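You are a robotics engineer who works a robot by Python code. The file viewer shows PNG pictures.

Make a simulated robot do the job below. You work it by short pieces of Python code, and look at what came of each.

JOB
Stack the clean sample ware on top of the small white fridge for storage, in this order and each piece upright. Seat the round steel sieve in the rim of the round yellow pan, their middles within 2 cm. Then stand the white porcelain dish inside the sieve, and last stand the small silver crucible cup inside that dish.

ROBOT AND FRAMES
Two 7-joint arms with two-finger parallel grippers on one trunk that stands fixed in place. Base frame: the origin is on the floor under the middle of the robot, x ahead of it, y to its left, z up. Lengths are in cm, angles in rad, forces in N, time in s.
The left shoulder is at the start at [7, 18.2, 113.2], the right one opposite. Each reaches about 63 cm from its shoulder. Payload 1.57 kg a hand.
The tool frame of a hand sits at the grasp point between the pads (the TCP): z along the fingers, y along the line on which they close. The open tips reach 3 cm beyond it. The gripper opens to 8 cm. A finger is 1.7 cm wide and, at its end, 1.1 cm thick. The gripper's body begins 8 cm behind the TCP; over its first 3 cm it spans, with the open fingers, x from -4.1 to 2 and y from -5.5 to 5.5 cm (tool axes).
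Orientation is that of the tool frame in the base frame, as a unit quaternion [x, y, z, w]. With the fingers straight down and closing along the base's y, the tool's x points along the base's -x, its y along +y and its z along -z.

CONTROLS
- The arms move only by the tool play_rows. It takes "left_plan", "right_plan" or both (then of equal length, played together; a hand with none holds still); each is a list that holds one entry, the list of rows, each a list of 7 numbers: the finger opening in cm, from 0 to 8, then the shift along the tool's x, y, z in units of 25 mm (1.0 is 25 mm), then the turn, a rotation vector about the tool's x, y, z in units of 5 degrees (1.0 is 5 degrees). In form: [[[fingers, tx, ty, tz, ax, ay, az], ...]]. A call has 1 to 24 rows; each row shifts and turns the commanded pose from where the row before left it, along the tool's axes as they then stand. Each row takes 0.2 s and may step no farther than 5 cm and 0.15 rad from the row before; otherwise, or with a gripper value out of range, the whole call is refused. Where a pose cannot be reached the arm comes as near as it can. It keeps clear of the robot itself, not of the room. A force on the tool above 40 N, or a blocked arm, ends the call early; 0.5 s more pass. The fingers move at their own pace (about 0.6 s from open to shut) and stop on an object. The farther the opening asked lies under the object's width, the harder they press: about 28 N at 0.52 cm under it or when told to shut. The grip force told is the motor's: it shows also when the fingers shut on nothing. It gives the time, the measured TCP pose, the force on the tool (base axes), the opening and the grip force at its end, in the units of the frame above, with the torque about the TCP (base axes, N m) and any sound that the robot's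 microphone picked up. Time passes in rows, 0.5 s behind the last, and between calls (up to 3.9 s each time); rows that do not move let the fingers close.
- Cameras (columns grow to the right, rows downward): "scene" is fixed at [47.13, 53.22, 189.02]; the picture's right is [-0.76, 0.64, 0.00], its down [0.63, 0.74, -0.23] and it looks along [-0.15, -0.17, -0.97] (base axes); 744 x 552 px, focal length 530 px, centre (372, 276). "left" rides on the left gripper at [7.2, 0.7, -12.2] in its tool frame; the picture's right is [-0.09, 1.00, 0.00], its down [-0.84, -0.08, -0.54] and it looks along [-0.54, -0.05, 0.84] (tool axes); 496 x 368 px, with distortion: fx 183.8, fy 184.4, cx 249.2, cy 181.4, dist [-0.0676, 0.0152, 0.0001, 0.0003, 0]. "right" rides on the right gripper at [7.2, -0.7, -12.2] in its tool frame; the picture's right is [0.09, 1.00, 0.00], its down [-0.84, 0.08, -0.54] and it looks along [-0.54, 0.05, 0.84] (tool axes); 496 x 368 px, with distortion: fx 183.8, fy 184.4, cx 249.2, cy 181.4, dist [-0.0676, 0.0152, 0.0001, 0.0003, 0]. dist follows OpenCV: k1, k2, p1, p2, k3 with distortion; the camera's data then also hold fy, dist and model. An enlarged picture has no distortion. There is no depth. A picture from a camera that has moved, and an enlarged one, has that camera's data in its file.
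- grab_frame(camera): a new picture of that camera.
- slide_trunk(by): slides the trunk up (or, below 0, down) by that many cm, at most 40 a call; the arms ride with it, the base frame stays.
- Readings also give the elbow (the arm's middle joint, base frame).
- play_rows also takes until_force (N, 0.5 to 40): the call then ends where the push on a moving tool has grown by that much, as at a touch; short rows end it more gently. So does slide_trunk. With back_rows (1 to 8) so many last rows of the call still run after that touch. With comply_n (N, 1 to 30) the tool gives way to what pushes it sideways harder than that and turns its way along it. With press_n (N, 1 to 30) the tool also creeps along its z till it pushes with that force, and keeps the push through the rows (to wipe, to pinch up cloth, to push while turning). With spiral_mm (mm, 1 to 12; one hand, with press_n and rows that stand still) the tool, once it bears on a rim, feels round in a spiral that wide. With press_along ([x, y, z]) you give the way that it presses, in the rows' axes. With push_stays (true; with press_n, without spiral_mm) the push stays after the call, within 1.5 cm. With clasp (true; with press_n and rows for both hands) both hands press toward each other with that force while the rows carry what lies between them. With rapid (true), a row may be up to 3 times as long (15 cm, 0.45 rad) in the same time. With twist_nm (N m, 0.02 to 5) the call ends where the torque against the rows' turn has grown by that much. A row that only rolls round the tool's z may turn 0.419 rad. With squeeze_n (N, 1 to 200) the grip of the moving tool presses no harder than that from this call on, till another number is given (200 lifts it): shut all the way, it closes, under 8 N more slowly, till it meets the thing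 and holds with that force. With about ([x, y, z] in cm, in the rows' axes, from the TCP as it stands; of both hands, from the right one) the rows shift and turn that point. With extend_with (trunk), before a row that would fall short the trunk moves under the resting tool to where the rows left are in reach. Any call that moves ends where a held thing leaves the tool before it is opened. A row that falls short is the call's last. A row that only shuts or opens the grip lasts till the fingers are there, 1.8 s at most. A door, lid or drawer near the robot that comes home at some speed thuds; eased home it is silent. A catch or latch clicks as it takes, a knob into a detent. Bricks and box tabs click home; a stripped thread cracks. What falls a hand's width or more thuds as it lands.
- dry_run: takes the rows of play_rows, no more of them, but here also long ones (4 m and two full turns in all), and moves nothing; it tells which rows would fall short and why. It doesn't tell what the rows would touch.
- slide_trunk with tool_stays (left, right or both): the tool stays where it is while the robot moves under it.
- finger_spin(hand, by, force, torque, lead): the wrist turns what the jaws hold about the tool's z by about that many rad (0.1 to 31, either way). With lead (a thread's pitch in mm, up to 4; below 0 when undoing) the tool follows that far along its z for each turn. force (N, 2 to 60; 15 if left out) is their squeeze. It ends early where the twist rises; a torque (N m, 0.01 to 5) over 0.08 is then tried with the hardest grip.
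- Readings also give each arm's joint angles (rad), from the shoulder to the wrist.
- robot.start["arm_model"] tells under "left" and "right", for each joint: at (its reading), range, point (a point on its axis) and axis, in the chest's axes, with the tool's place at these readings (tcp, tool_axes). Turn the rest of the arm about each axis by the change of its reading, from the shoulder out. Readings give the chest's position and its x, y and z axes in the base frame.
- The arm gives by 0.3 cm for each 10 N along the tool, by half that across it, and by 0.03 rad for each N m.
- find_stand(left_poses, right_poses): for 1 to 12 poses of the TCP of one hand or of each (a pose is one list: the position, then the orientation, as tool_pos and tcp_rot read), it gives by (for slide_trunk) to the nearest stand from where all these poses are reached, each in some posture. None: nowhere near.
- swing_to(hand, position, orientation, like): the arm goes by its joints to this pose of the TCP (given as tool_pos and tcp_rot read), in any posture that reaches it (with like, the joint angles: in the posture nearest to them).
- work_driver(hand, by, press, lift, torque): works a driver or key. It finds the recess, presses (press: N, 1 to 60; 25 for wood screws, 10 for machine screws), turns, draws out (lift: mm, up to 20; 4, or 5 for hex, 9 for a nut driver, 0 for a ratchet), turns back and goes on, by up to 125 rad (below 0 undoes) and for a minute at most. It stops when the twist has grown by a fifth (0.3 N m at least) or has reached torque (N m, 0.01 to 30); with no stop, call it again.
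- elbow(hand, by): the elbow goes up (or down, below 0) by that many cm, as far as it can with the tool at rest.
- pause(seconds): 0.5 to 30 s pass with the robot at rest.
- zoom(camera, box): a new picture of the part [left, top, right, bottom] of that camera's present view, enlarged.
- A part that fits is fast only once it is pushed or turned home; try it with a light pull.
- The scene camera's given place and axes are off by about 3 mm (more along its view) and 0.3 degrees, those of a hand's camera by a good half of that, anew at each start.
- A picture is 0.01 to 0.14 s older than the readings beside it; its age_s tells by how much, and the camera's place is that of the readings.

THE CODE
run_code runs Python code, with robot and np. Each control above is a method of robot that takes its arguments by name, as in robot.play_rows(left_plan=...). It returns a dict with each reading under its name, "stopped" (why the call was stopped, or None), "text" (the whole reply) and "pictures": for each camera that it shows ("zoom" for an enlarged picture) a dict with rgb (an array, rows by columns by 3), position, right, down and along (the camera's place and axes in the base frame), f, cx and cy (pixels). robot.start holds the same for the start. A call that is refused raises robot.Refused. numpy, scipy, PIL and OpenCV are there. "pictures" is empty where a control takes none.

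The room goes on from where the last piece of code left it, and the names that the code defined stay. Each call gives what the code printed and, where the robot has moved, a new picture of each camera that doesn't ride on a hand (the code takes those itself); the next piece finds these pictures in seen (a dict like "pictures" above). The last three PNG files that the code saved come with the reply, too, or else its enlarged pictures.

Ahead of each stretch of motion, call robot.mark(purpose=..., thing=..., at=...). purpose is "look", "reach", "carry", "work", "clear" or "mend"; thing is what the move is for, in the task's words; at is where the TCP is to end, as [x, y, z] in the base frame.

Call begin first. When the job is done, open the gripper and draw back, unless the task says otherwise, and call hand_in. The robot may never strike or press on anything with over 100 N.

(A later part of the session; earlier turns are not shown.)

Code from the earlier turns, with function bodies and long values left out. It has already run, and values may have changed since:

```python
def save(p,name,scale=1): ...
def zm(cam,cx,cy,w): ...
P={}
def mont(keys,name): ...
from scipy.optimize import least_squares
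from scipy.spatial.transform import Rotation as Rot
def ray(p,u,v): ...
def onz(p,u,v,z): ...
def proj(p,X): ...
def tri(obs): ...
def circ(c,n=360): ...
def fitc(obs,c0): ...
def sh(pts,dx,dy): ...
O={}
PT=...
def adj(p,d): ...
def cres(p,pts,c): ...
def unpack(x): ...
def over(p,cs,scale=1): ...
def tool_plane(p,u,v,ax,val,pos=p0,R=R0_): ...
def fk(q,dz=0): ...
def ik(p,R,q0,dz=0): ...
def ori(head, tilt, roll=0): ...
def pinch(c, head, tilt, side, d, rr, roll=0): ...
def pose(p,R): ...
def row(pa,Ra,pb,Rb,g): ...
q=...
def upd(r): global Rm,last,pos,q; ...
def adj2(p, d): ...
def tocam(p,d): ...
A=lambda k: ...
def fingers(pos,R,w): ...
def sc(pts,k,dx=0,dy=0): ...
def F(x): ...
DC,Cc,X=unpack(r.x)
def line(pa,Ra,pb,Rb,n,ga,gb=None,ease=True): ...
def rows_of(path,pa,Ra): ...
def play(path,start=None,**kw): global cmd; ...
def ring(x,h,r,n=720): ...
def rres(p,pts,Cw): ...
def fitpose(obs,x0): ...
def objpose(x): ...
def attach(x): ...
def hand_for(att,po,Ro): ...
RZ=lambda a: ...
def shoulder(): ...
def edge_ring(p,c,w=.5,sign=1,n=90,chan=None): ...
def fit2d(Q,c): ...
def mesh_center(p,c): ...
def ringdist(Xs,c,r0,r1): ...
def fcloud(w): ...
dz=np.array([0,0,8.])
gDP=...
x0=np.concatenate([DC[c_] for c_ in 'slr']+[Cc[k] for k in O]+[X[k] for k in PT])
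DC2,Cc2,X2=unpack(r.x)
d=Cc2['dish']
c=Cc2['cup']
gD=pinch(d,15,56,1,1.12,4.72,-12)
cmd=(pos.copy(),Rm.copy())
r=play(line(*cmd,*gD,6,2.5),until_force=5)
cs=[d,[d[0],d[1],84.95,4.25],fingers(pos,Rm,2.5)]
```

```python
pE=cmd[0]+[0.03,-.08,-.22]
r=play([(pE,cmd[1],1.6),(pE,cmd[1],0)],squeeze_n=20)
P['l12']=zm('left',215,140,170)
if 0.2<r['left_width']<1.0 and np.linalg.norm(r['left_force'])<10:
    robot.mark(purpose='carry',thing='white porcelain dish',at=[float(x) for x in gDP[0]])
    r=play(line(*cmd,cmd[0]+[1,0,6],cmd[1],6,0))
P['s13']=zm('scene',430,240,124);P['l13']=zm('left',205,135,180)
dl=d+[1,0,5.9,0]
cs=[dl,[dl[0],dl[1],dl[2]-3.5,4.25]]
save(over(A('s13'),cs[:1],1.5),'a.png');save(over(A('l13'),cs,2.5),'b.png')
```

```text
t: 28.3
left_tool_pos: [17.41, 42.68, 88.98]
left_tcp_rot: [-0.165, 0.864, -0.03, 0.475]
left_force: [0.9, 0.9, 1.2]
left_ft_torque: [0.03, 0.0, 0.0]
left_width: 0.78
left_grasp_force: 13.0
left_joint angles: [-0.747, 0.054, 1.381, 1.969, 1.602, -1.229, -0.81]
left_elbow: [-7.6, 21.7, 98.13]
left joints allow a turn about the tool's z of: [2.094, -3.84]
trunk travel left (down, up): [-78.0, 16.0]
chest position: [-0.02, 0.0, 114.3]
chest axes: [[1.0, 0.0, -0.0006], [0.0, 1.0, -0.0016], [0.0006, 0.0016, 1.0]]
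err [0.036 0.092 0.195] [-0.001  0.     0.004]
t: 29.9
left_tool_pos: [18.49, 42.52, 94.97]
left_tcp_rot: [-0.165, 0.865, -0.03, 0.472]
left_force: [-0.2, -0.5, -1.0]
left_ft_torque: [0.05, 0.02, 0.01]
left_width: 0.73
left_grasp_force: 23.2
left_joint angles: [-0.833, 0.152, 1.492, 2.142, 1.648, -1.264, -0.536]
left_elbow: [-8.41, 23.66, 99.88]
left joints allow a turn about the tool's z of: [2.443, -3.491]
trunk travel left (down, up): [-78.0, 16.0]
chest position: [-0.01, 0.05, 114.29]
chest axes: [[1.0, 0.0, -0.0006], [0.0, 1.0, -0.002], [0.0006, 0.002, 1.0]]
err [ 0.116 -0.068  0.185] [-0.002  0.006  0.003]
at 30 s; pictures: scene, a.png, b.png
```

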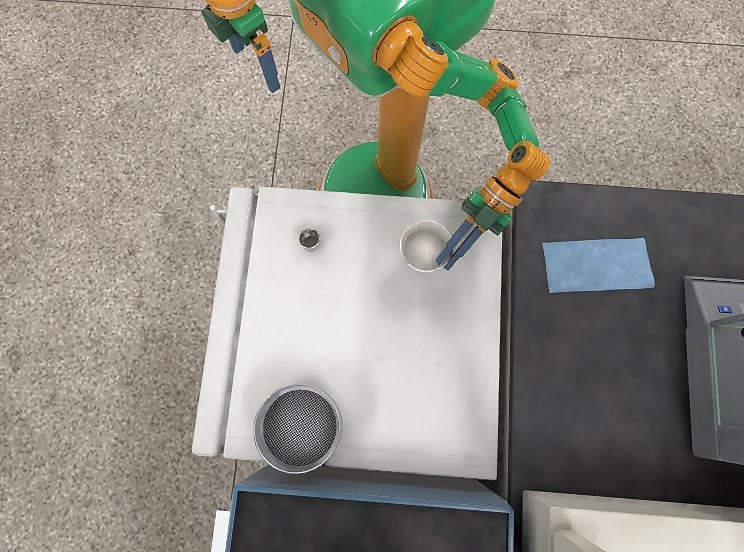

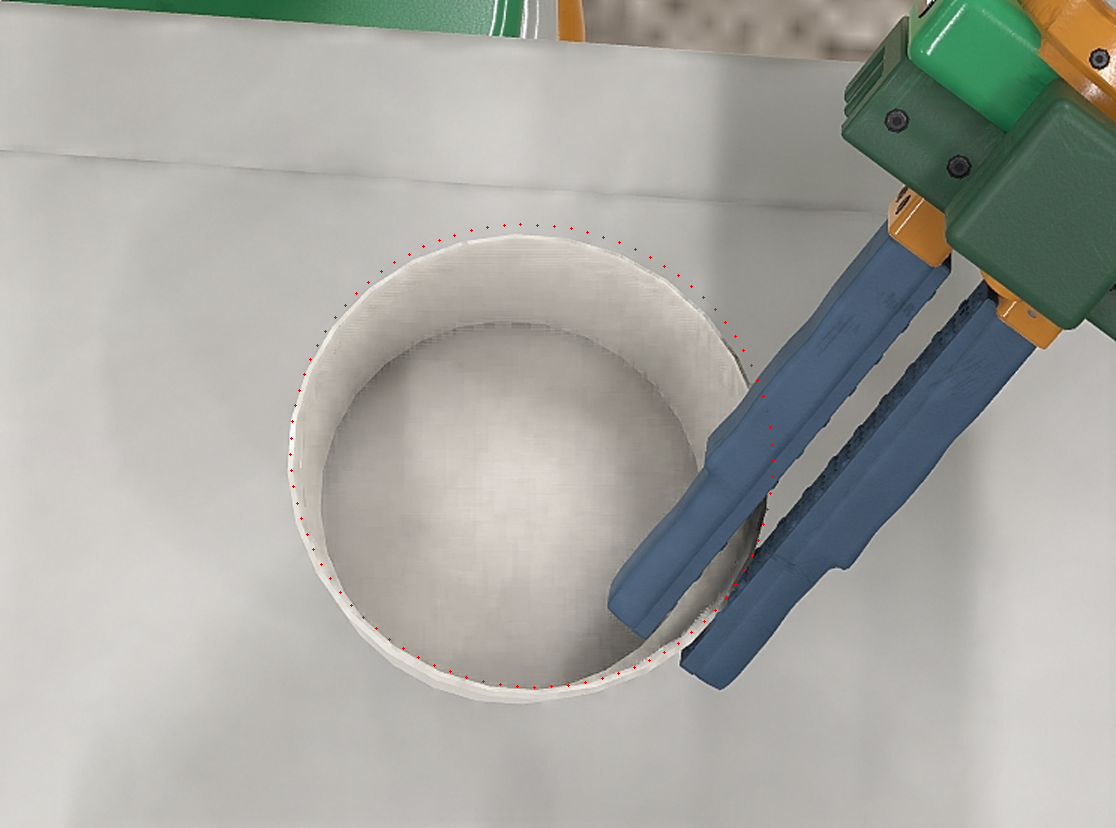

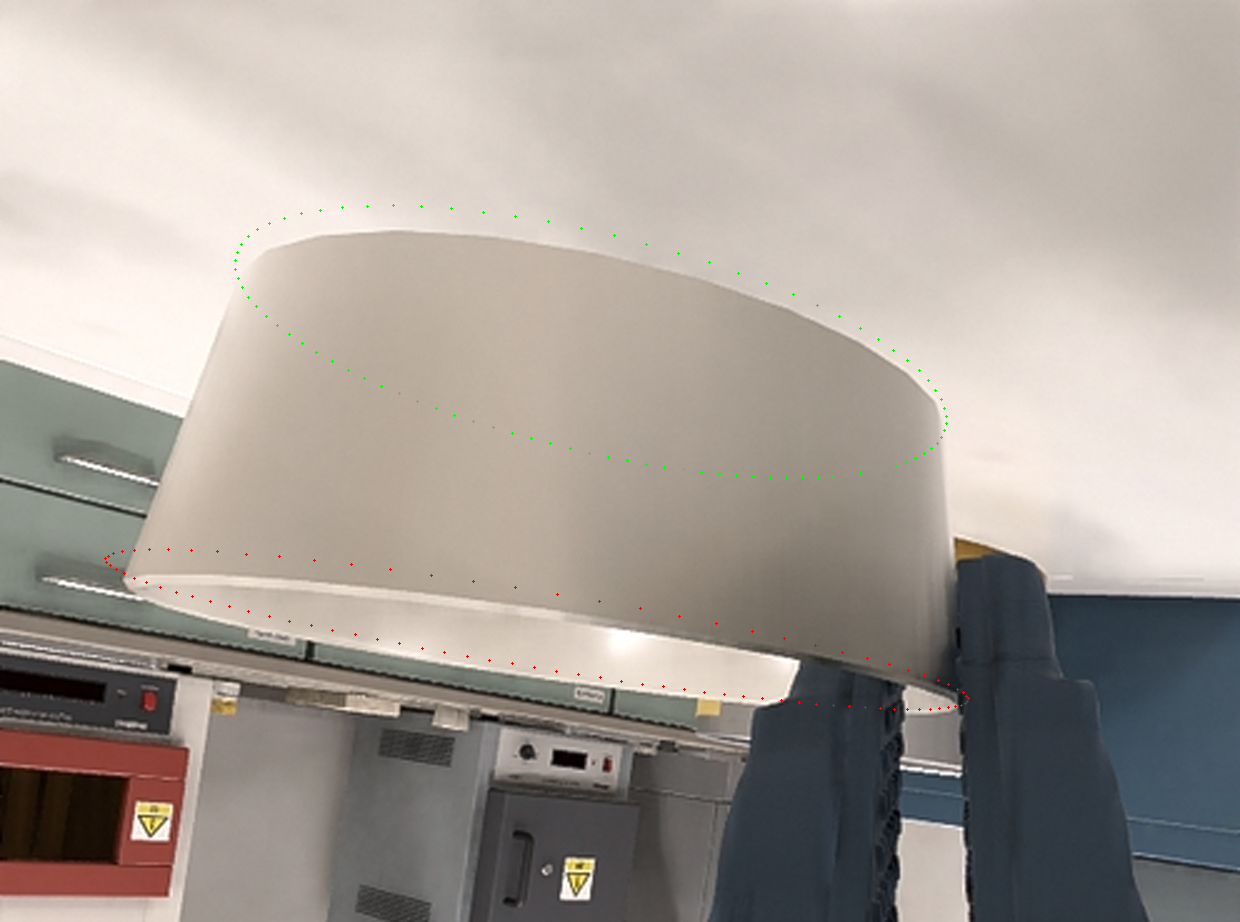

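```python
obs=[('s13',0,4.98,sc([(289,465),(523,234),(685,294),(370,288),(735,350),(540,694),(620,680)],1.5)),
('l13',0,4.98,sc([(124,580),(200,574),(300,577),(500,600),(700,631),(850,663),(964,702),(400,651),(600,683),(750,700),(920,710),(250,621)],2.5)),
('l13',-3.5,4.27,sc([(395,231),(325,237),(490,237),(600,255),(700,280),(800,317),(870,350),(935,402)],2.5))]
xd,res=fitpose(obs,np.array([20.9,38.4,94.6,-.01,.01]));print(xd,res)
att=attach(xd)
SC=np.array([59.76,48.17,94.15]);FC=fcloud(.8);res=[]
SHp=np.array([.3+6.81,.12+17.97,106.2])
for lim in(1.3,1.5,1.6,1.7):
    best=None
    for yaw in range(15,55,2):
        p,R=hand_for(att,np.array([0,0,93.0]),RZ(yaw));Xs=FC@R.T+p;w=p-21*R[:,2]
        for a in range(-150,0,5):
            off=lim*np.array([np.cos(np.radians(a)),np.sin(np.radians(a)),0])+[SC[0],SC[1],0]
            reach=np.linalg.norm((w+off-SHp)[:2])
            if reach>41.5: continue
            cl=ringdist(Xs+off,SC,7.15,7.5)
            if best is None or cl>best[0]: best=(cl,yaw,a,reach,w[2])
    print(lim,np.array(best))
```

```text
[20.83  38.385 94.513 -0.011  0.005] [ 0.045  0.029  0.018  0.04  -0.019  0.043  0.008 -0.013  0.013 -0.022 -0.027 -0.034 -0.016  0.031  0.004 -0.005  0.02   0.046  0.008  0.009  0.019
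  0.013  0.016  0.015  0.032  0.024  0.029]
1.3 [  0.401  31.    -30.     41.486 104.975]
1.5 [  0.475  31.    -35.     41.471 104.975]
1.6 [  0.511  33.    -35.     41.484 104.975]
1.7 [  0.549  29.    -40.     41.482 104.975]
at 30 s; pictures: none, as the robot has not moved
```

```python
DT=np.array([SC[0]+1.5*np.cos(np.radians(-35)),SC[1]+1.5*np.sin(np.radians(-35)),93.0]);YAW=31
sm=lambda t:(lambda t:3*t*t-2*t**3)(min(1,max(0,t)))
def carry(x,att,tgt,yaw,n,rise=.65):
    po,Ro=objpose(x);path=[]
    for i in range(1,n+1):
        t=i/n;u=sm(t);pc=po+(tgt-po)*u;k=min(1,t/rise);pc[2]=po[2]+(tgt[2]-po[2])*(1-(1-k)**2)
        Rc=RZ(yaw*u)@Rot.from_rotvec(np.array([x[3],x[4],0])*(1-u)).as_matrix()
        path.append((*hand_for(att,pc,Rc),0))
    return path
cmd=(pos.copy(),Rm.copy())
path=carry(xd,att,DT+[-.1,0,7],YAW,22)
dr=robot.dry_run(left_plan=[rows_of(path,*cmd)]);print(dr['text'])
if 'every row' in dr['text']:
    robot.mark(purpose='carry',thing='white porcelain dish',at=[float(x) for x in hand_for(att,DT,RZ(YAW))[0]])
    r=play(path)
    def predict():
        po=pos-Rm@att[1].T@att[0];nn=(Rm@att[1].T)[:,2];return np.r_[po,-nn[1],nn[0]]
    x14=predict();print(x14,DT)
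    P['s14']=zm('scene',298,425,140);P['l14']=robot.grab_frame(camera='left')['pictures']['left']
    cs=[ring(x14,0,4.98,90),[*SC,7.48],ring(x14,-3.5,4.25,90)]
    save(over(A('s14'),cs,1.5),'a.png');save(over(A('l14'),cs,2.5),'b.png')
```

```text
every row is in reach
t: 34.9
left_tool_pos: [56.93, 49.98, 100.63]
left_tcp_rot: [-0.388, 0.79, 0.099, 0.464]
left_force: [0.1, 0.0, -1.7]
left_ft_torque: [0.03, 0.04, -0.03]
left_width: 0.72
left_grasp_force: 22.9
left_joint angles: [1.196, 0.684, -0.449, 0.644, 0.288, -0.864, 0.703]
left_elbow: [24.1, 31.08, 109.79]
left joints allow a turn about the tool's z of: [4.014, -2.793]
trunk travel left (down, up): [-78.0, 16.0]
chest position: [0.34, 0.24, 114.23]
chest axes: [[1.0, 0.0, -0.0031], [0.0, 1.0, -0.0024], [0.0031, 0.0024, 1.0]]
err [0.176 0.336 0.14 ] [-0.006 -0.001 -0.002]
[ 61.059  47.633 100.158  -0.006  -0.001] [60.989 47.31  93.   ]
at 35 s; pictures: scene, a.png, b.png
```

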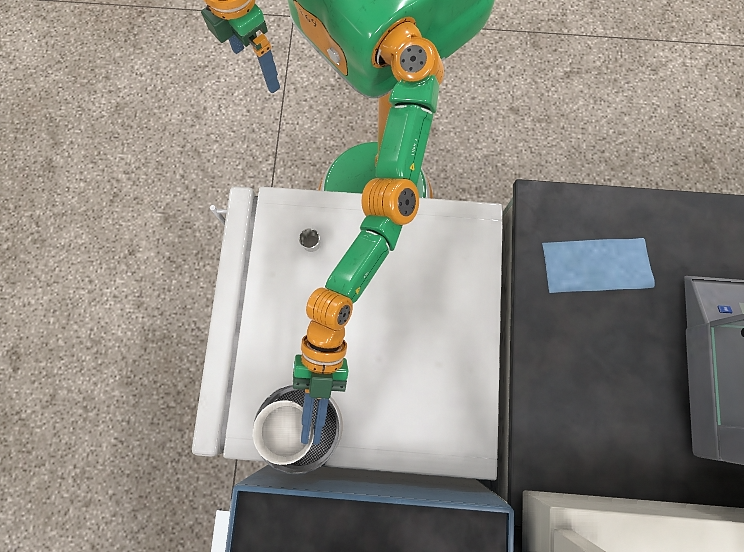

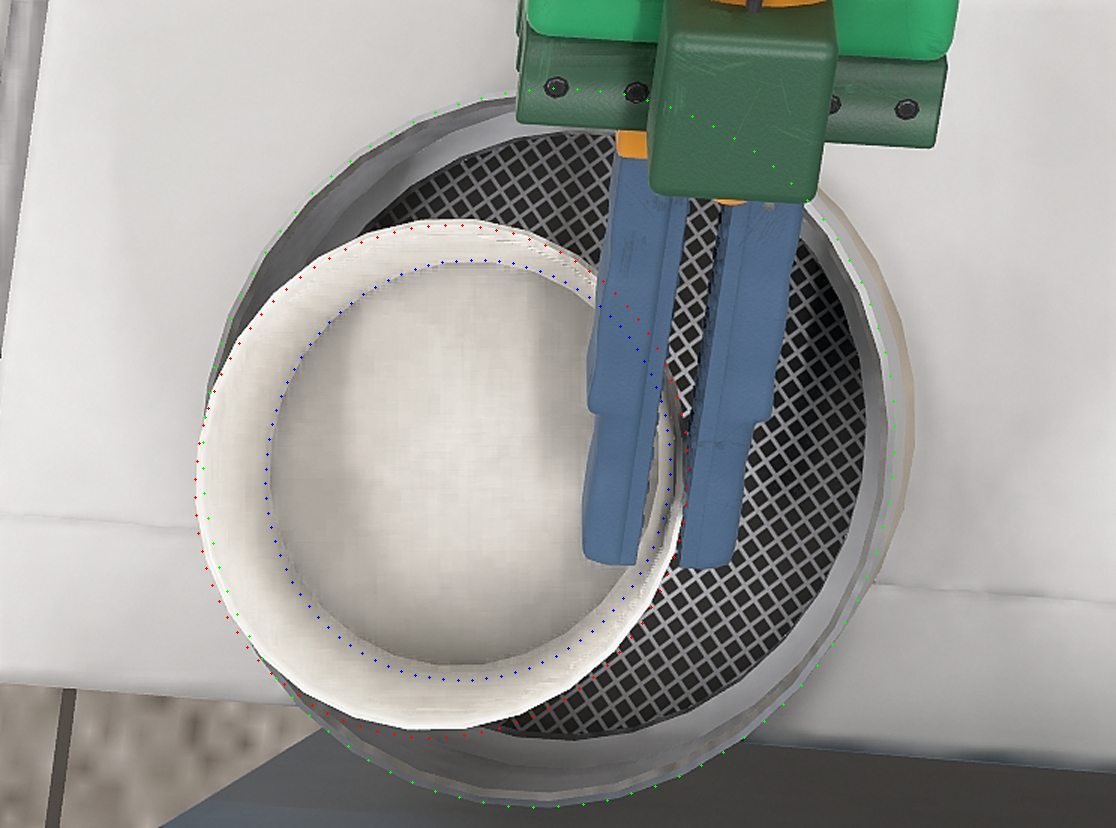

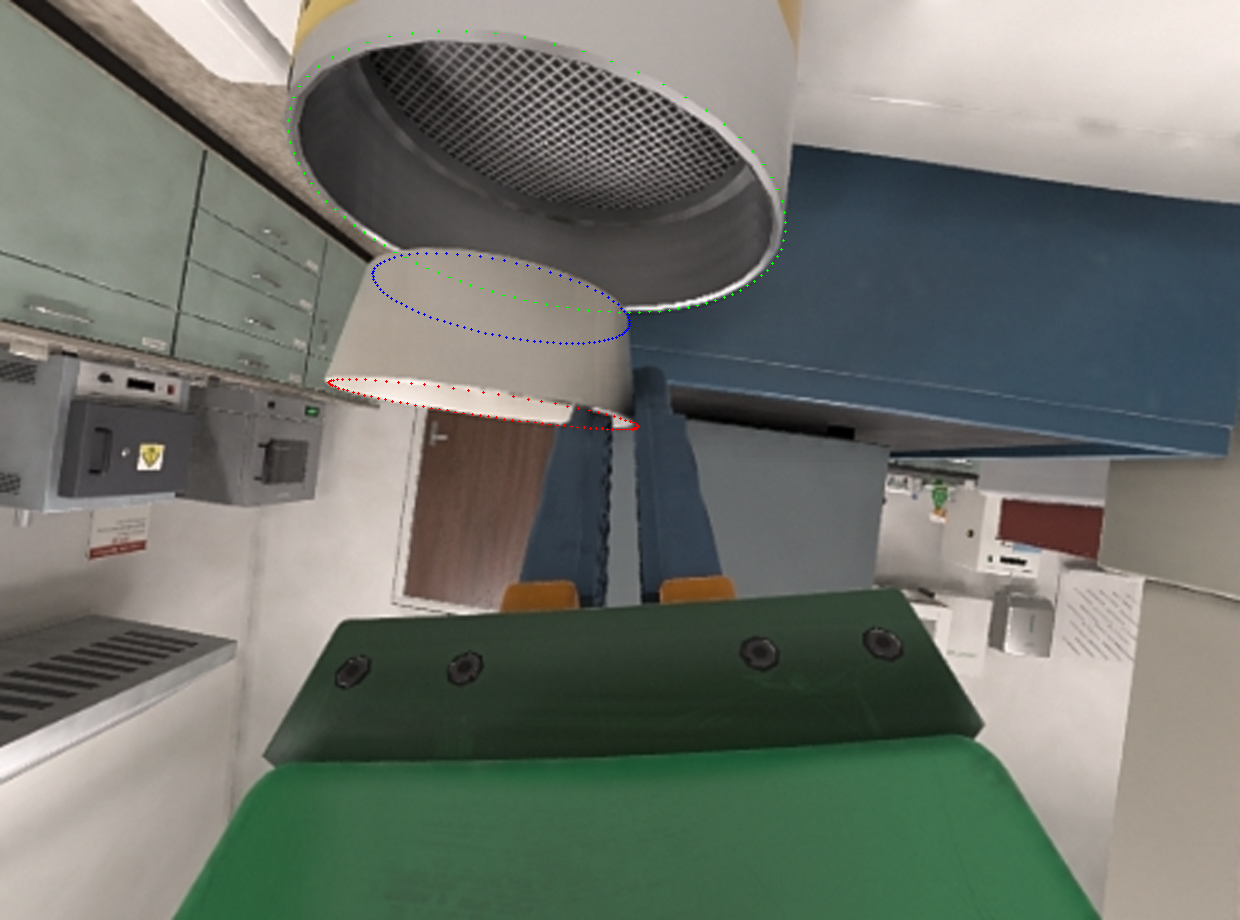

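```python
cl=ringdist(FC@Rm.T+pos-[0,0,7.15],SC,7.15,7.5);print('clearance',cl)
if cl>.3:
    upd(robot.slide_trunk(by=-7.15,until_force=3));cmd=(pos.copy(),Rm.copy())
    x15=predict();print(x15)
    P['s15']=zm('scene',298,425,140);P['l15']=zm('left',215,150,250)
    cs=[ring(x15,0,4.98,90),[*SC,7.48]]
    save(over(A('s15'),cs,1.5),'a.png');save(over(A('l15'),cs,2.5),'b.png')
```

```text
clearance 0.5054124770829738
t: 39.9
left_tool_pos: [56.88, 49.99, 93.42]
left_tcp_rot: [-0.388, 0.79, 0.1, 0.464]
left_force: [0.7, 0.5, 0.7]
left_ft_torque: [0.07, 0.0, 0.0]
left_width: 0.72
left_grasp_force: 22.0
left_joint angles: [1.194, 0.684, -0.45, 0.644, 0.288, -0.86, 0.705]
left_elbow: [23.95, 31.69, 102.5]
trunk travel left (down, up): [-70.9, 23.1]
chest position: [0.39, 0.16, 107.28]
chest axes: [[1.0, 0.0, -0.0029], [0.0, 1.0, -0.0021], [0.0029, 0.0021, 1.0]]
[61.011 47.647 92.941 -0.005  0.   ]
at 40 s; pictures: scene, a.png, b.png
```

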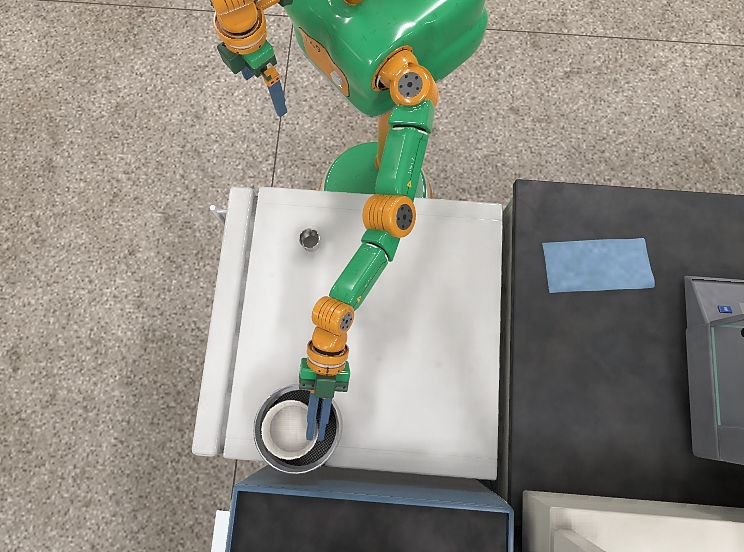

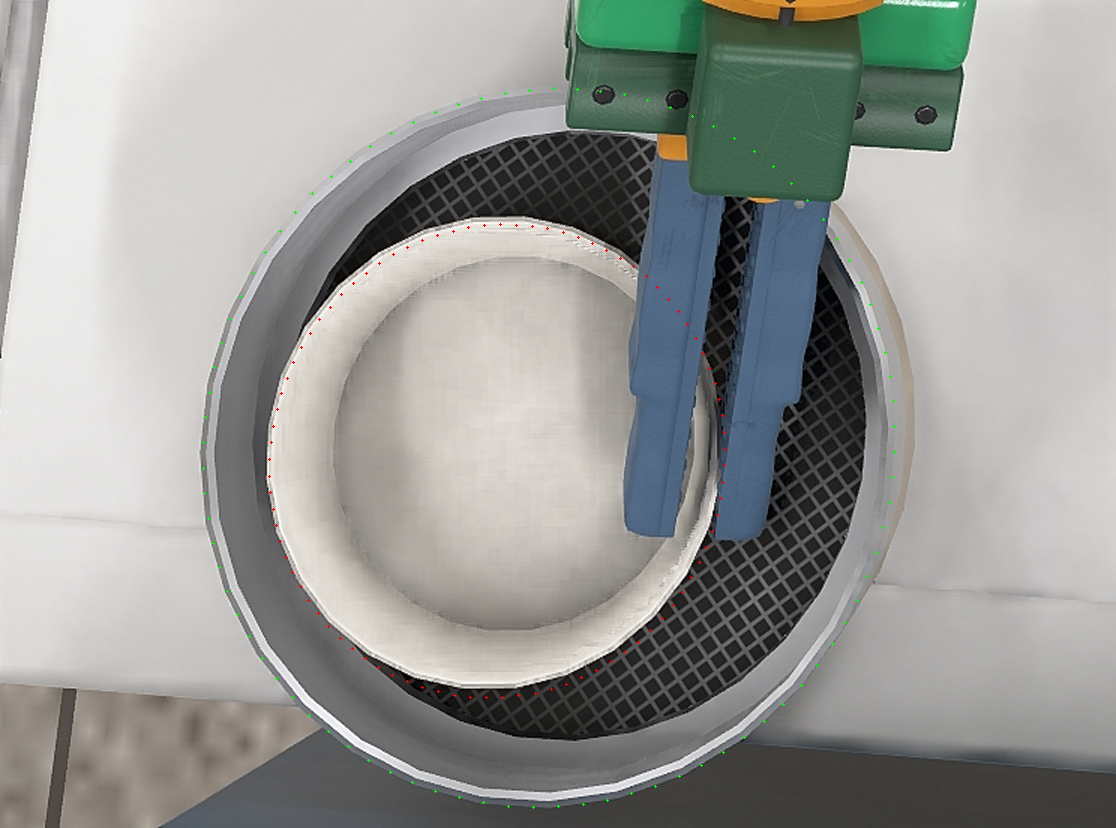

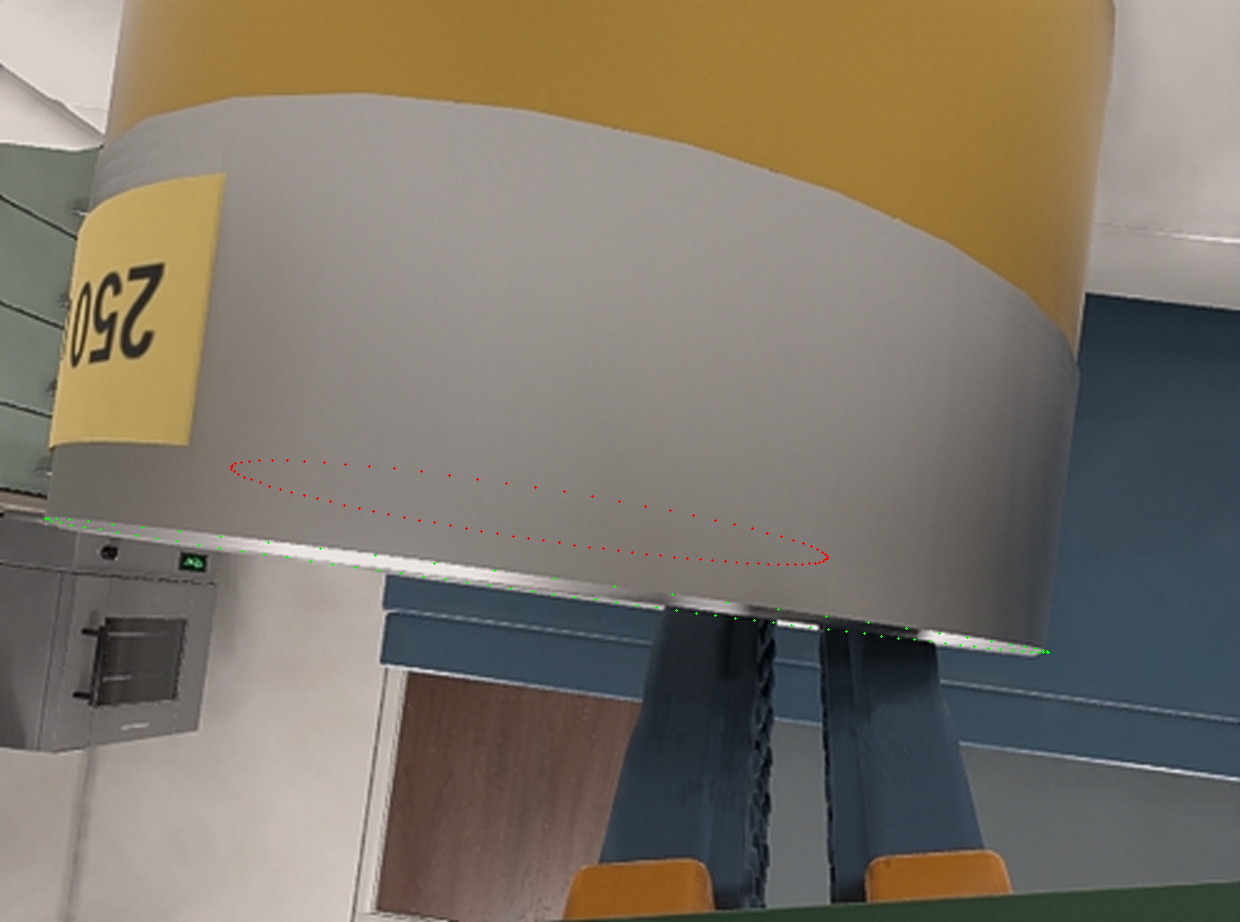

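```python
upd(robot.pause(seconds=1))
DCn=np.array([60.93,47.45,93.0])
for w in(1.2,1.5,1.8):
    for sh_ in(0,.1):
        pp=pos-sh_*Rm[:,1];Xs=fcloud(w)@Rm.T+pp
        print(w,sh_,[round(float(ringdist(Xs+[0,0,h],SC,7.15,7.5)),2) for h in(0,.5,1,2)],[round(float(ringdist(Xs+[0,0,h],DCn,4.7,4.9)),2) for h in(0,.5,1,2)])
def cupgrasp(cc,head,tilt,depth=1.3,back=1.2):
    R=ori(head,tilt);return np.array(cc[:3])-[0,0,depth]-(2.9-back)*R[:,2],R
for tilt in(54,56,58):
  for toward in(.5,1.0):
    ct=np.array([DCn[0]-toward*.87,DCn[1]-toward*.49,93.45]);p,R=cupgrasp(ct,27,tilt);Xs=fcloud(4.9)@R.T+p;w=p-21*R[:,2]
    print(tilt,toward,'reach',np.linalg.norm((w-SHp)[:2]).round(2),w[2].round(1),'sieve',ringdist(Xs,SC,7.15,7.5).round(2),'dish',ringdist(Xs,DCn,4.6,5).round(2))
```

```text
t: 40.9
left_tool_pos: [56.88, 49.98, 93.41]
left_tcp_rot: [-0.388, 0.79, 0.1, 0.464]
left_force: [0.1, 0.0, 0.9]
left_mean force: [0.47, 0.42, 0.29]
left_ft_torque: [0.04, 0.03, 0.03]
left_width: 0.72
left_grasp_force: 22.8
left_joint angles: [1.194, 0.684, -0.45, 0.642, 0.288, -0.86, 0.705]
left_elbow: [24.34, 31.09, 102.71]
trunk travel left (down, up): [-70.9, 23.1]
chest position: [0.38, 0.15, 107.28]
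chest axes: [[1.0, 0.0, -0.0028], [0.0, 1.0, -0.0021], [0.0028, 0.0021, 1.0]]
1.2 0 [0.29, 0.65, 1.01, 1.68] [-0.03, -0.03, -0.03, -0.01]
1.2 0.1 [0.35, 0.72, 1.08, 1.76] [-0.1, -0.1, -0.1, -0.03]
1.5 0 [0.19, 0.55, 0.9, 1.56] [0.12, 0.12, 0.12, 0.12]
1.5 0.1 [0.26, 0.62, 0.97, 1.64] [0.02, 0.02, 0.02, 0.03]
1.8 0 [0.1, 0.44, 0.78, 1.44] [0.26, 0.26, 0.26, 0.27]
1.8 0.1 [0.15, 0.51, 0.86, 1.52] [0.17, 0.17, 0.17, 0.17]
54 0.5 reach 42.45 105.5 sieve 0.57 dish -0.1
54 1.0 reach 41.95 105.5 sieve 0.32 dish -0.17
56 0.5 reach 42.0 104.8 sieve 0.42 dish -0.17
56 1.0 reach 41.5 104.8 sieve 0.16 dish -0.19
58 0.5 reach 41.57 104.2 sieve 0.25 dish -0.16
58 1.0 reach 41.07 104.2 sieve 0.01 dish -0.2
at 41 s; pictures: scene
```

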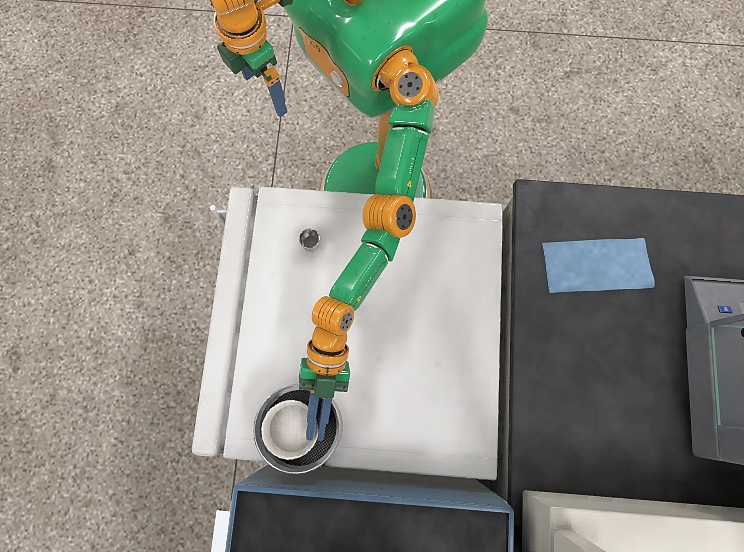

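```python
cmd=(pos.copy(),Rm.copy())
for head in(-20,-30,-40):
    gC=cupgrasp(c,head,58,.45,1.1)
    path=[(gC[0]+[0,0,5]-dz,gC[1],6),(gC[0]-dz,gC[1],6)]
    qq=q.copy();ez=[]
    for p,R,_ in line(pos+dz,Rm,gC[0]+[0,0,5],gC[1],16,3)+[(*gC,0)]:
        qq,e=ik(p,R,qq,2);ez.append(fk(qq,2)[2][3])
    print(head,robot.dry_run(left_plan=[rows_of(path,*cmd)])['text'],qq,ez[-1],np.min(ez,0)[2])
robot.mark(purpose='clear',thing='white porcelain dish',at=[float(x) for x in cmd[0]+dz])
r=play([(*cmd,1.45)])
if r['left_width']>1.2 and r['left_grasp_force']<2:
    upd(robot.slide_trunk(by=8));cmd=(pos.copy(),Rm.copy())
P['s16']=zm('scene',298,425,140);P['l16']=robot.grab_frame(camera='left')['pictures']['left']
cs=[[*DCn,4.98],[*SC,7.48]]
save(over(A('s16'),cs,1.5),'a.png');save(over(A('l16'),cs,2.5),'b.png')
```

```text
-20 every row is in reach [-0.788  0.951  0.175  2.338  0.424 -0.441  0.406] [ -0.214  36.22  104.849] 104.8487202090182
-30 every row is in reach [-0.861  1.126  0.254  2.21   1.022 -0.252 -0.111] [  1.683  38.176 107.698] 106.36942282651502
-40 every row is in reach [-0.663  0.967  0.299  2.058  1.674 -0.594 -0.893] [  1.389  36.567 104.469] 104.46874924975275
t: 42.2
left_tool_pos: [56.53, 49.74, 93.54]
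left_tcp_rot: [-0.388, 0.79, 0.1, 0.463]
left_force: [2.0, -0.4, 1.1]
left_mean force: [0.6, 0.19, 0.51]
left_ft_torque: [0.02, 0.0, 0.03]
left_width: 1.44
left_grasp_force: 0.1
left_joint angles: [1.173, 0.696, -0.445, 0.686, 0.29, -0.883, 0.717]
left_elbow: [24.0, 31.36, 102.47]
left joints allow a turn about the tool's z of: [4.014, -2.967]
trunk travel left (down, up): [-70.9, 23.1]
chest position: [0.44, 0.15, 107.28]
chest axes: [[1.0, -0.0002, -0.0033], [0.0002, 1.0, -0.002], [0.0033, 0.002, 1.0]]
err [-0.35 -0.24  0.13] [-0.001  0.002  0.   ]
t: 43.8
left_tool_pos: [56.62, 49.81, 101.41]
left_tcp_rot: [-0.388, 0.79, 0.1, 0.464]
left_force: [-0.8, -0.8, -0.5]
left_ft_torque: [-0.01, -0.02, -0.04]
left_width: 1.43
left_grasp_force: 0.1
left_joint angles: [1.169, 0.688, -0.419, 0.682, 0.276, -0.883, 0.703]
left_elbow: [23.94, 31.53, 110.33]
trunk travel left (down, up): [-78.9, 15.1]
chest position: [0.47, 0.2, 115.28]
chest axes: [[1.0, 0.0, -0.003], [0.0, 1.0, -0.0021], [0.003, 0.0021, 1.0]]
at 44 s; pictures: scene, a.png, b.png
```

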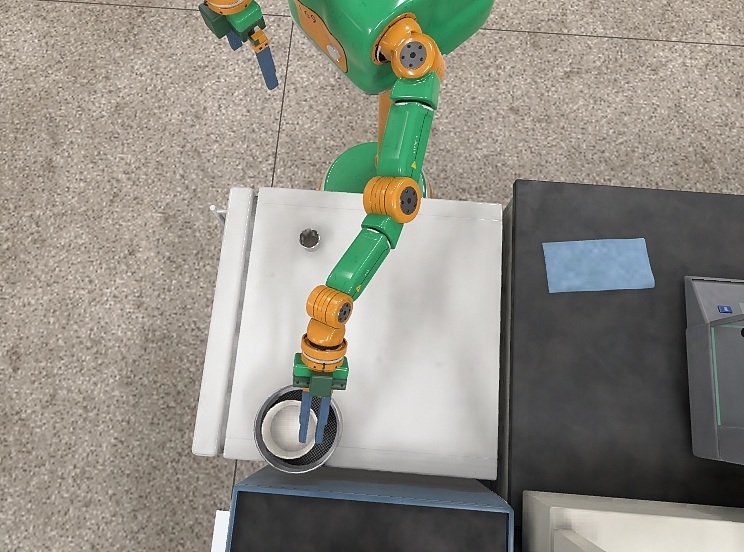

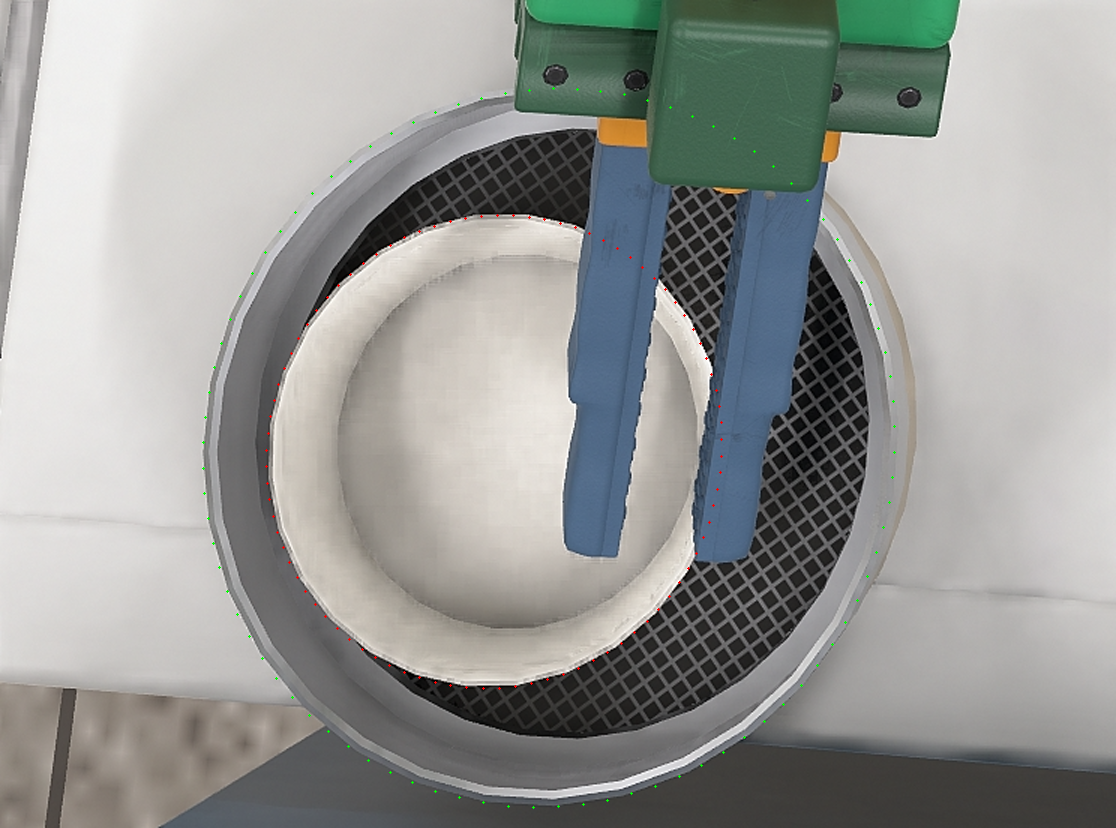

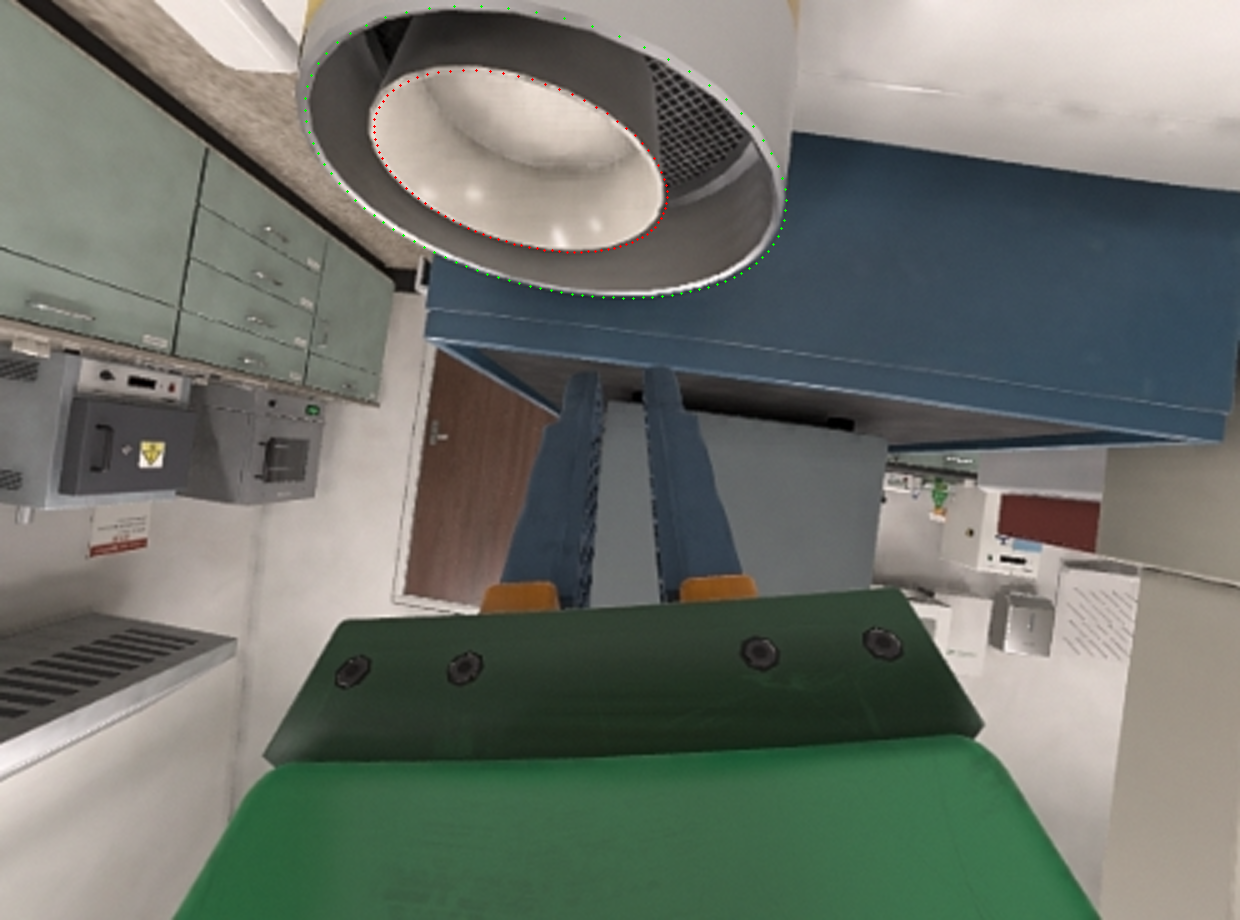

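```python
SC=np.array([59.69,48.17,94.15]);DCn=np.array([60.88,47.45,92.97]);FC=fcloud(4.7)
def dishdist(Xs):
    r=np.hypot(Xs[:,0]-DCn[0],Xs[:,1]-DCn[1]);b=Xs[:,2]-DCn[2];ri=4.75+np.minimum(b,0)*.21
    a=np.maximum(ri-r,r-5);return np.where((a>0)&(b>0),np.hypot(a,b),np.maximum(a,b)).min()
for depth,back in((.45,1.1),(.3,1.1),(.6,1.0)):
  for tilt in(54,56,58,60):
    best=None
    for head in range(15,40,4):
        p,R=cupgrasp([0,0,93.4],head,tilt,depth,back);Xs=FC@R.T+p;w=p-21*R[:,2]
        for ox in np.arange(-1.4,.3,.15):
            for oy in np.arange(-.9,.5,.15):
                off=np.array([DCn[0]+ox,DCn[1]+oy,0]);reach=np.linalg.norm((w+off-SHp)[:2])
                if reach>41.6: continue
                a,b=ringdist(Xs+off,SC,7.15,7.5),dishdist(Xs+off)
                if best is None or min(a,b)>best[0]: best=(min(a,b),a,b,head,ox,oy,reach,w[2])
    print(depth,tilt,None if best is None else np.array(best))
```

```text
0.45 54 [  0.246   0.793   0.246  27.     -1.1    -0.6    41.576 106.352]
0.45 56 [  0.38    0.852   0.38   27.     -0.65   -0.45   41.586 105.7  ]
0.45 58 [  0.548   0.968   0.548  27.     -0.35   -0.15   41.561 105.032]
0.45 60 [  0.544   0.963   0.544  27.     -0.05    0.     41.486 104.35 ]
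0.3 54 [  0.345   0.893   0.345  27.     -1.1    -0.6    41.576 106.502]
0.3 56 [  0.479   0.955   0.479  27.     -0.65   -0.45   41.586 105.85 ]
0.3 58 [  0.652   1.077   0.652  27.     -0.35   -0.15   41.561 105.182]
0.3 60 [  0.689   1.075   0.689  27.     -0.05    0.     41.486 104.5  ]
0.6 54 [  0.147   0.69    0.147  27.     -1.1    -0.6    41.495 106.26 ]
0.6 56 [  0.355   0.851   0.355  27.     -0.65   -0.3    41.576 105.606]
0.6 58 [  0.446   0.86    0.446  27.     -0.35   -0.15   41.476 104.935]
0.6 60 [  0.453   0.873   0.453  27.      0.1     0.     41.531 104.25 ]
at 44 s; pictures: none, as the robot has not moved
```

```python
c=np.array([35.83,21.16,88.6,2.08])
gC=cupgrasp(c,-25,58.5,.5,1.1)
path=line(*cmd,gC[0]+[0,0,4],gC[1],17,6)
path=[(p,R,min(6,1.45+(i+1)*.6)) for i,(p,R,g) in enumerate(path)]
dr=robot.dry_run(left_plan=[rows_of(path+[(*gC,6)],*cmd)]);print(dr['text'])
if 'every row' in dr['text']:
    robot.mark(purpose='reach',thing='small silver crucible cup',at=[float(x) for x in gC[0]])
    r=play(path)
    P['s17']=zm('scene',315,239,124);P['l17']=zm('left',250,125,170)
    cs=[c,[c[0],c[1],84.95,1.8],fingers(pos,Rm,6)]
    save(over(A('s17'),cs,1.5),'a.png');save(over(A('l17'),cs,2.5),'b.png')
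```

```text
every row is in reach
t: 48.2
left_tool_pos: [34.58, 21.79, 93.01]
left_tcp_rot: [0.188, 0.852, -0.102, 0.477]
left_force: [0.0, 0.2, 0.7]
left_ft_torque: [-0.02, 0.01, 0.0]
left_width: 6.03
left_grasp_force: 0.1
left_joint angles: [-0.949, 1.061, 0.454, 2.421, 0.721, -0.44, 0.269]
left_elbow: [-0.23, 38.08, 107.74]
left joints allow a turn about the tool's z of: [3.665, -3.84]
trunk travel left (down, up): [-78.9, 15.1]
chest position: [0.17, 0.27, 115.14]
chest axes: [[1.0, 0.0, -0.0014], [0.0, 1.0, -0.0018], [0.0014, 0.0018, 1.0]]
err [ 0.141 -0.019 -0.03 ] [ 0.006 -0.001  0.005]
at 48 s; pictures: scene, a.png, b.png
```

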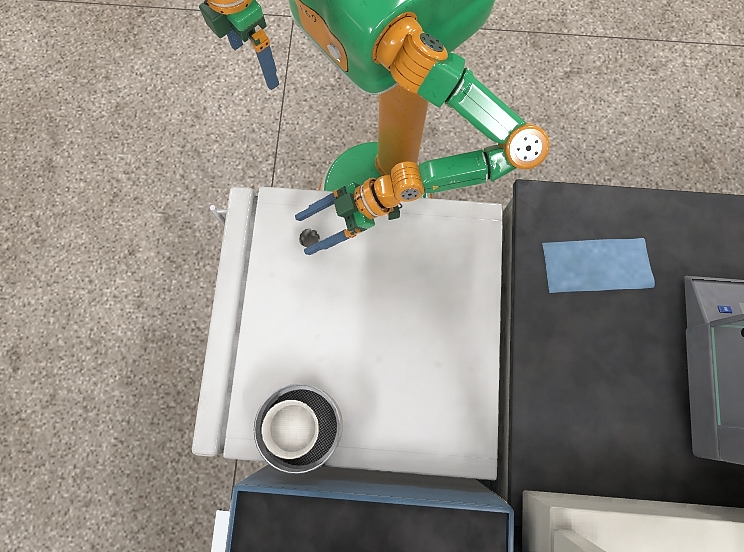

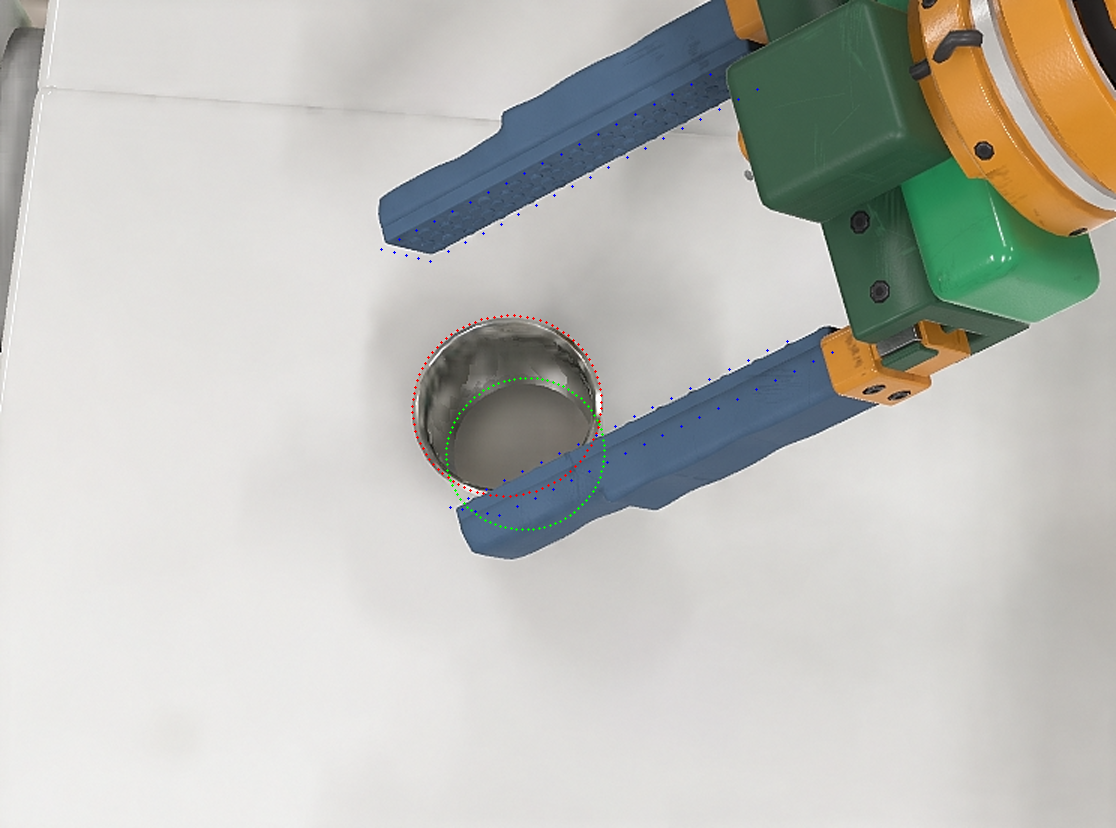

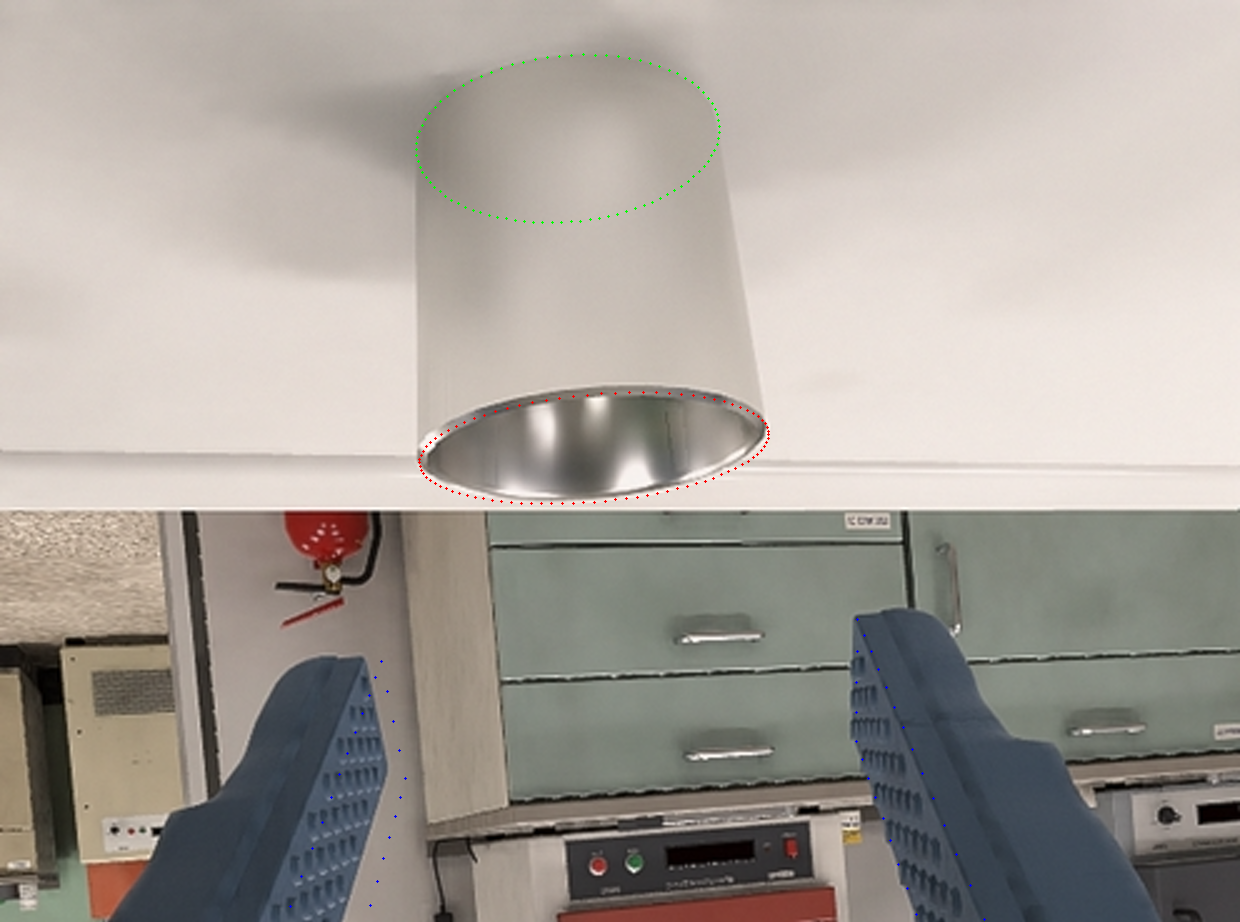

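```python
c=np.array([35.85,21.2,88.5,2.07])
gC=cupgrasp(c,-25,58.5,.58,1.1)
robot.mark(purpose='reach',thing='small silver crucible cup',at=[float(x) for x in gC[0]])
r=play(line(*cmd,*gC,5,6,5.4),until_force=5)
if r['stopped'] is None:
    r=play([(*cmd,0)],squeeze_n=10)
    P['l18']=zm('left',250,140,140)
    if 3.5<r['left_width']<4.4:
        robot.mark(purpose='carry',thing='small silver crucible cup',at=[float(x) for x in cupgrasp([DCn[0]-.3,DCn[1]-.15,93.35],27,58.5,.55,1.1)[0]])
        r=play(line(*cmd,cmd[0]+[1,.8,4.5],cmd[1],5,0))
P['s19']=zm('scene',310,239,124);P['l19']=zm('left',250,140,140)
cl_=c+[1,.8,4.5,0];cs=[cl_,cl_-[0,0,3.55,.27]]
save(over(A('s19'),cs[:1],1.5),'a.png');save(over(A('l19'),cs,2.5),'b.png')
```

```text
t: 50.3
left_tool_pos: [34.75, 21.82, 88.76]
left_tcp_rot: [0.187, 0.851, -0.102, 0.48]
left_force: [0.1, -0.3, 0.2]
left_ft_torque: [0.05, 0.0, 0.02]
left_width: 5.4
left_grasp_force: 0.1
left_joint angles: [-0.803, 1.016, 0.187, 2.267, 0.62, -0.328, 0.223]
left_elbow: [0.54, 36.62, 105.91]
left joints allow a turn about the tool's z of: [4.887, -4.014]
trunk travel left (down, up): [-78.9, 15.1]
chest position: [0.17, 0.27, 115.14]
chest axes: [[1.0, 0.0, -0.0014], [0.0, 1.0, -0.0018], [0.0014, 0.0018, 1.0]]
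err [ 0.291 -0.029 -0.1  ] [ 0.003 -0.007  0.007]
t: 51.9
left_tool_pos: [34.64, 21.67, 88.75]
left_tcp_rot: [0.187, 0.851, -0.102, 0.48]
left_force: [0.2, 0.7, 1.4]
left_mean force: [0.04, 0.06, 0.65]
left_ft_torque: [-0.03, -0.01, 0.01]
left_width: 4.07
left_grasp_force: 8.1
left_joint angles: [-0.801, 1.012, 0.185, 2.269, 0.616, -0.33, 0.223]
left_elbow: [0.61, 36.92, 105.59]
left joints allow a turn about the tool's z of: [4.887, -4.014]
trunk travel left (down, up): [-78.9, 15.1]
chest position: [0.16, 0.27, 115.15]
chest axes: [[1.0, 0.0, -0.0013], [0.0, 1.0, -0.0018], [0.0013, 0.0018, 1.0]]
err [ 0.181 -0.179 -0.11 ] [ 0.003 -0.007  0.007]
t: 53.3
left_tool_pos: [35.5, 22.44, 93.26]
left_tcp_rot: [0.188, 0.851, -0.104, 0.479]
left_force: [-0.3, 0.5, -0.5]
left_ft_torque: [0.02, -0.02, -0.02]
left_width: 4.07
left_grasp_force: 8.2
left_joint angles: [-0.949, 1.115, 0.482, 2.372, 0.787, -0.41, 0.257]
left_elbow: [1.25, 38.21, 108.38]
left joints allow a turn about the tool's z of: [3.665, -3.84]
trunk travel left (down, up): [-78.9, 15.1]
chest position: [0.17, 0.28, 115.13]
chest axes: [[1.0, 0.0, -0.0014], [0.0, 1.0, -0.0019], [0.0014, 0.0019, 1.0]]
err [ 0.041 -0.209 -0.1  ] [ 0.001 -0.005  0.003]
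at 53 s; pictures: scene, a.png, b.png
```

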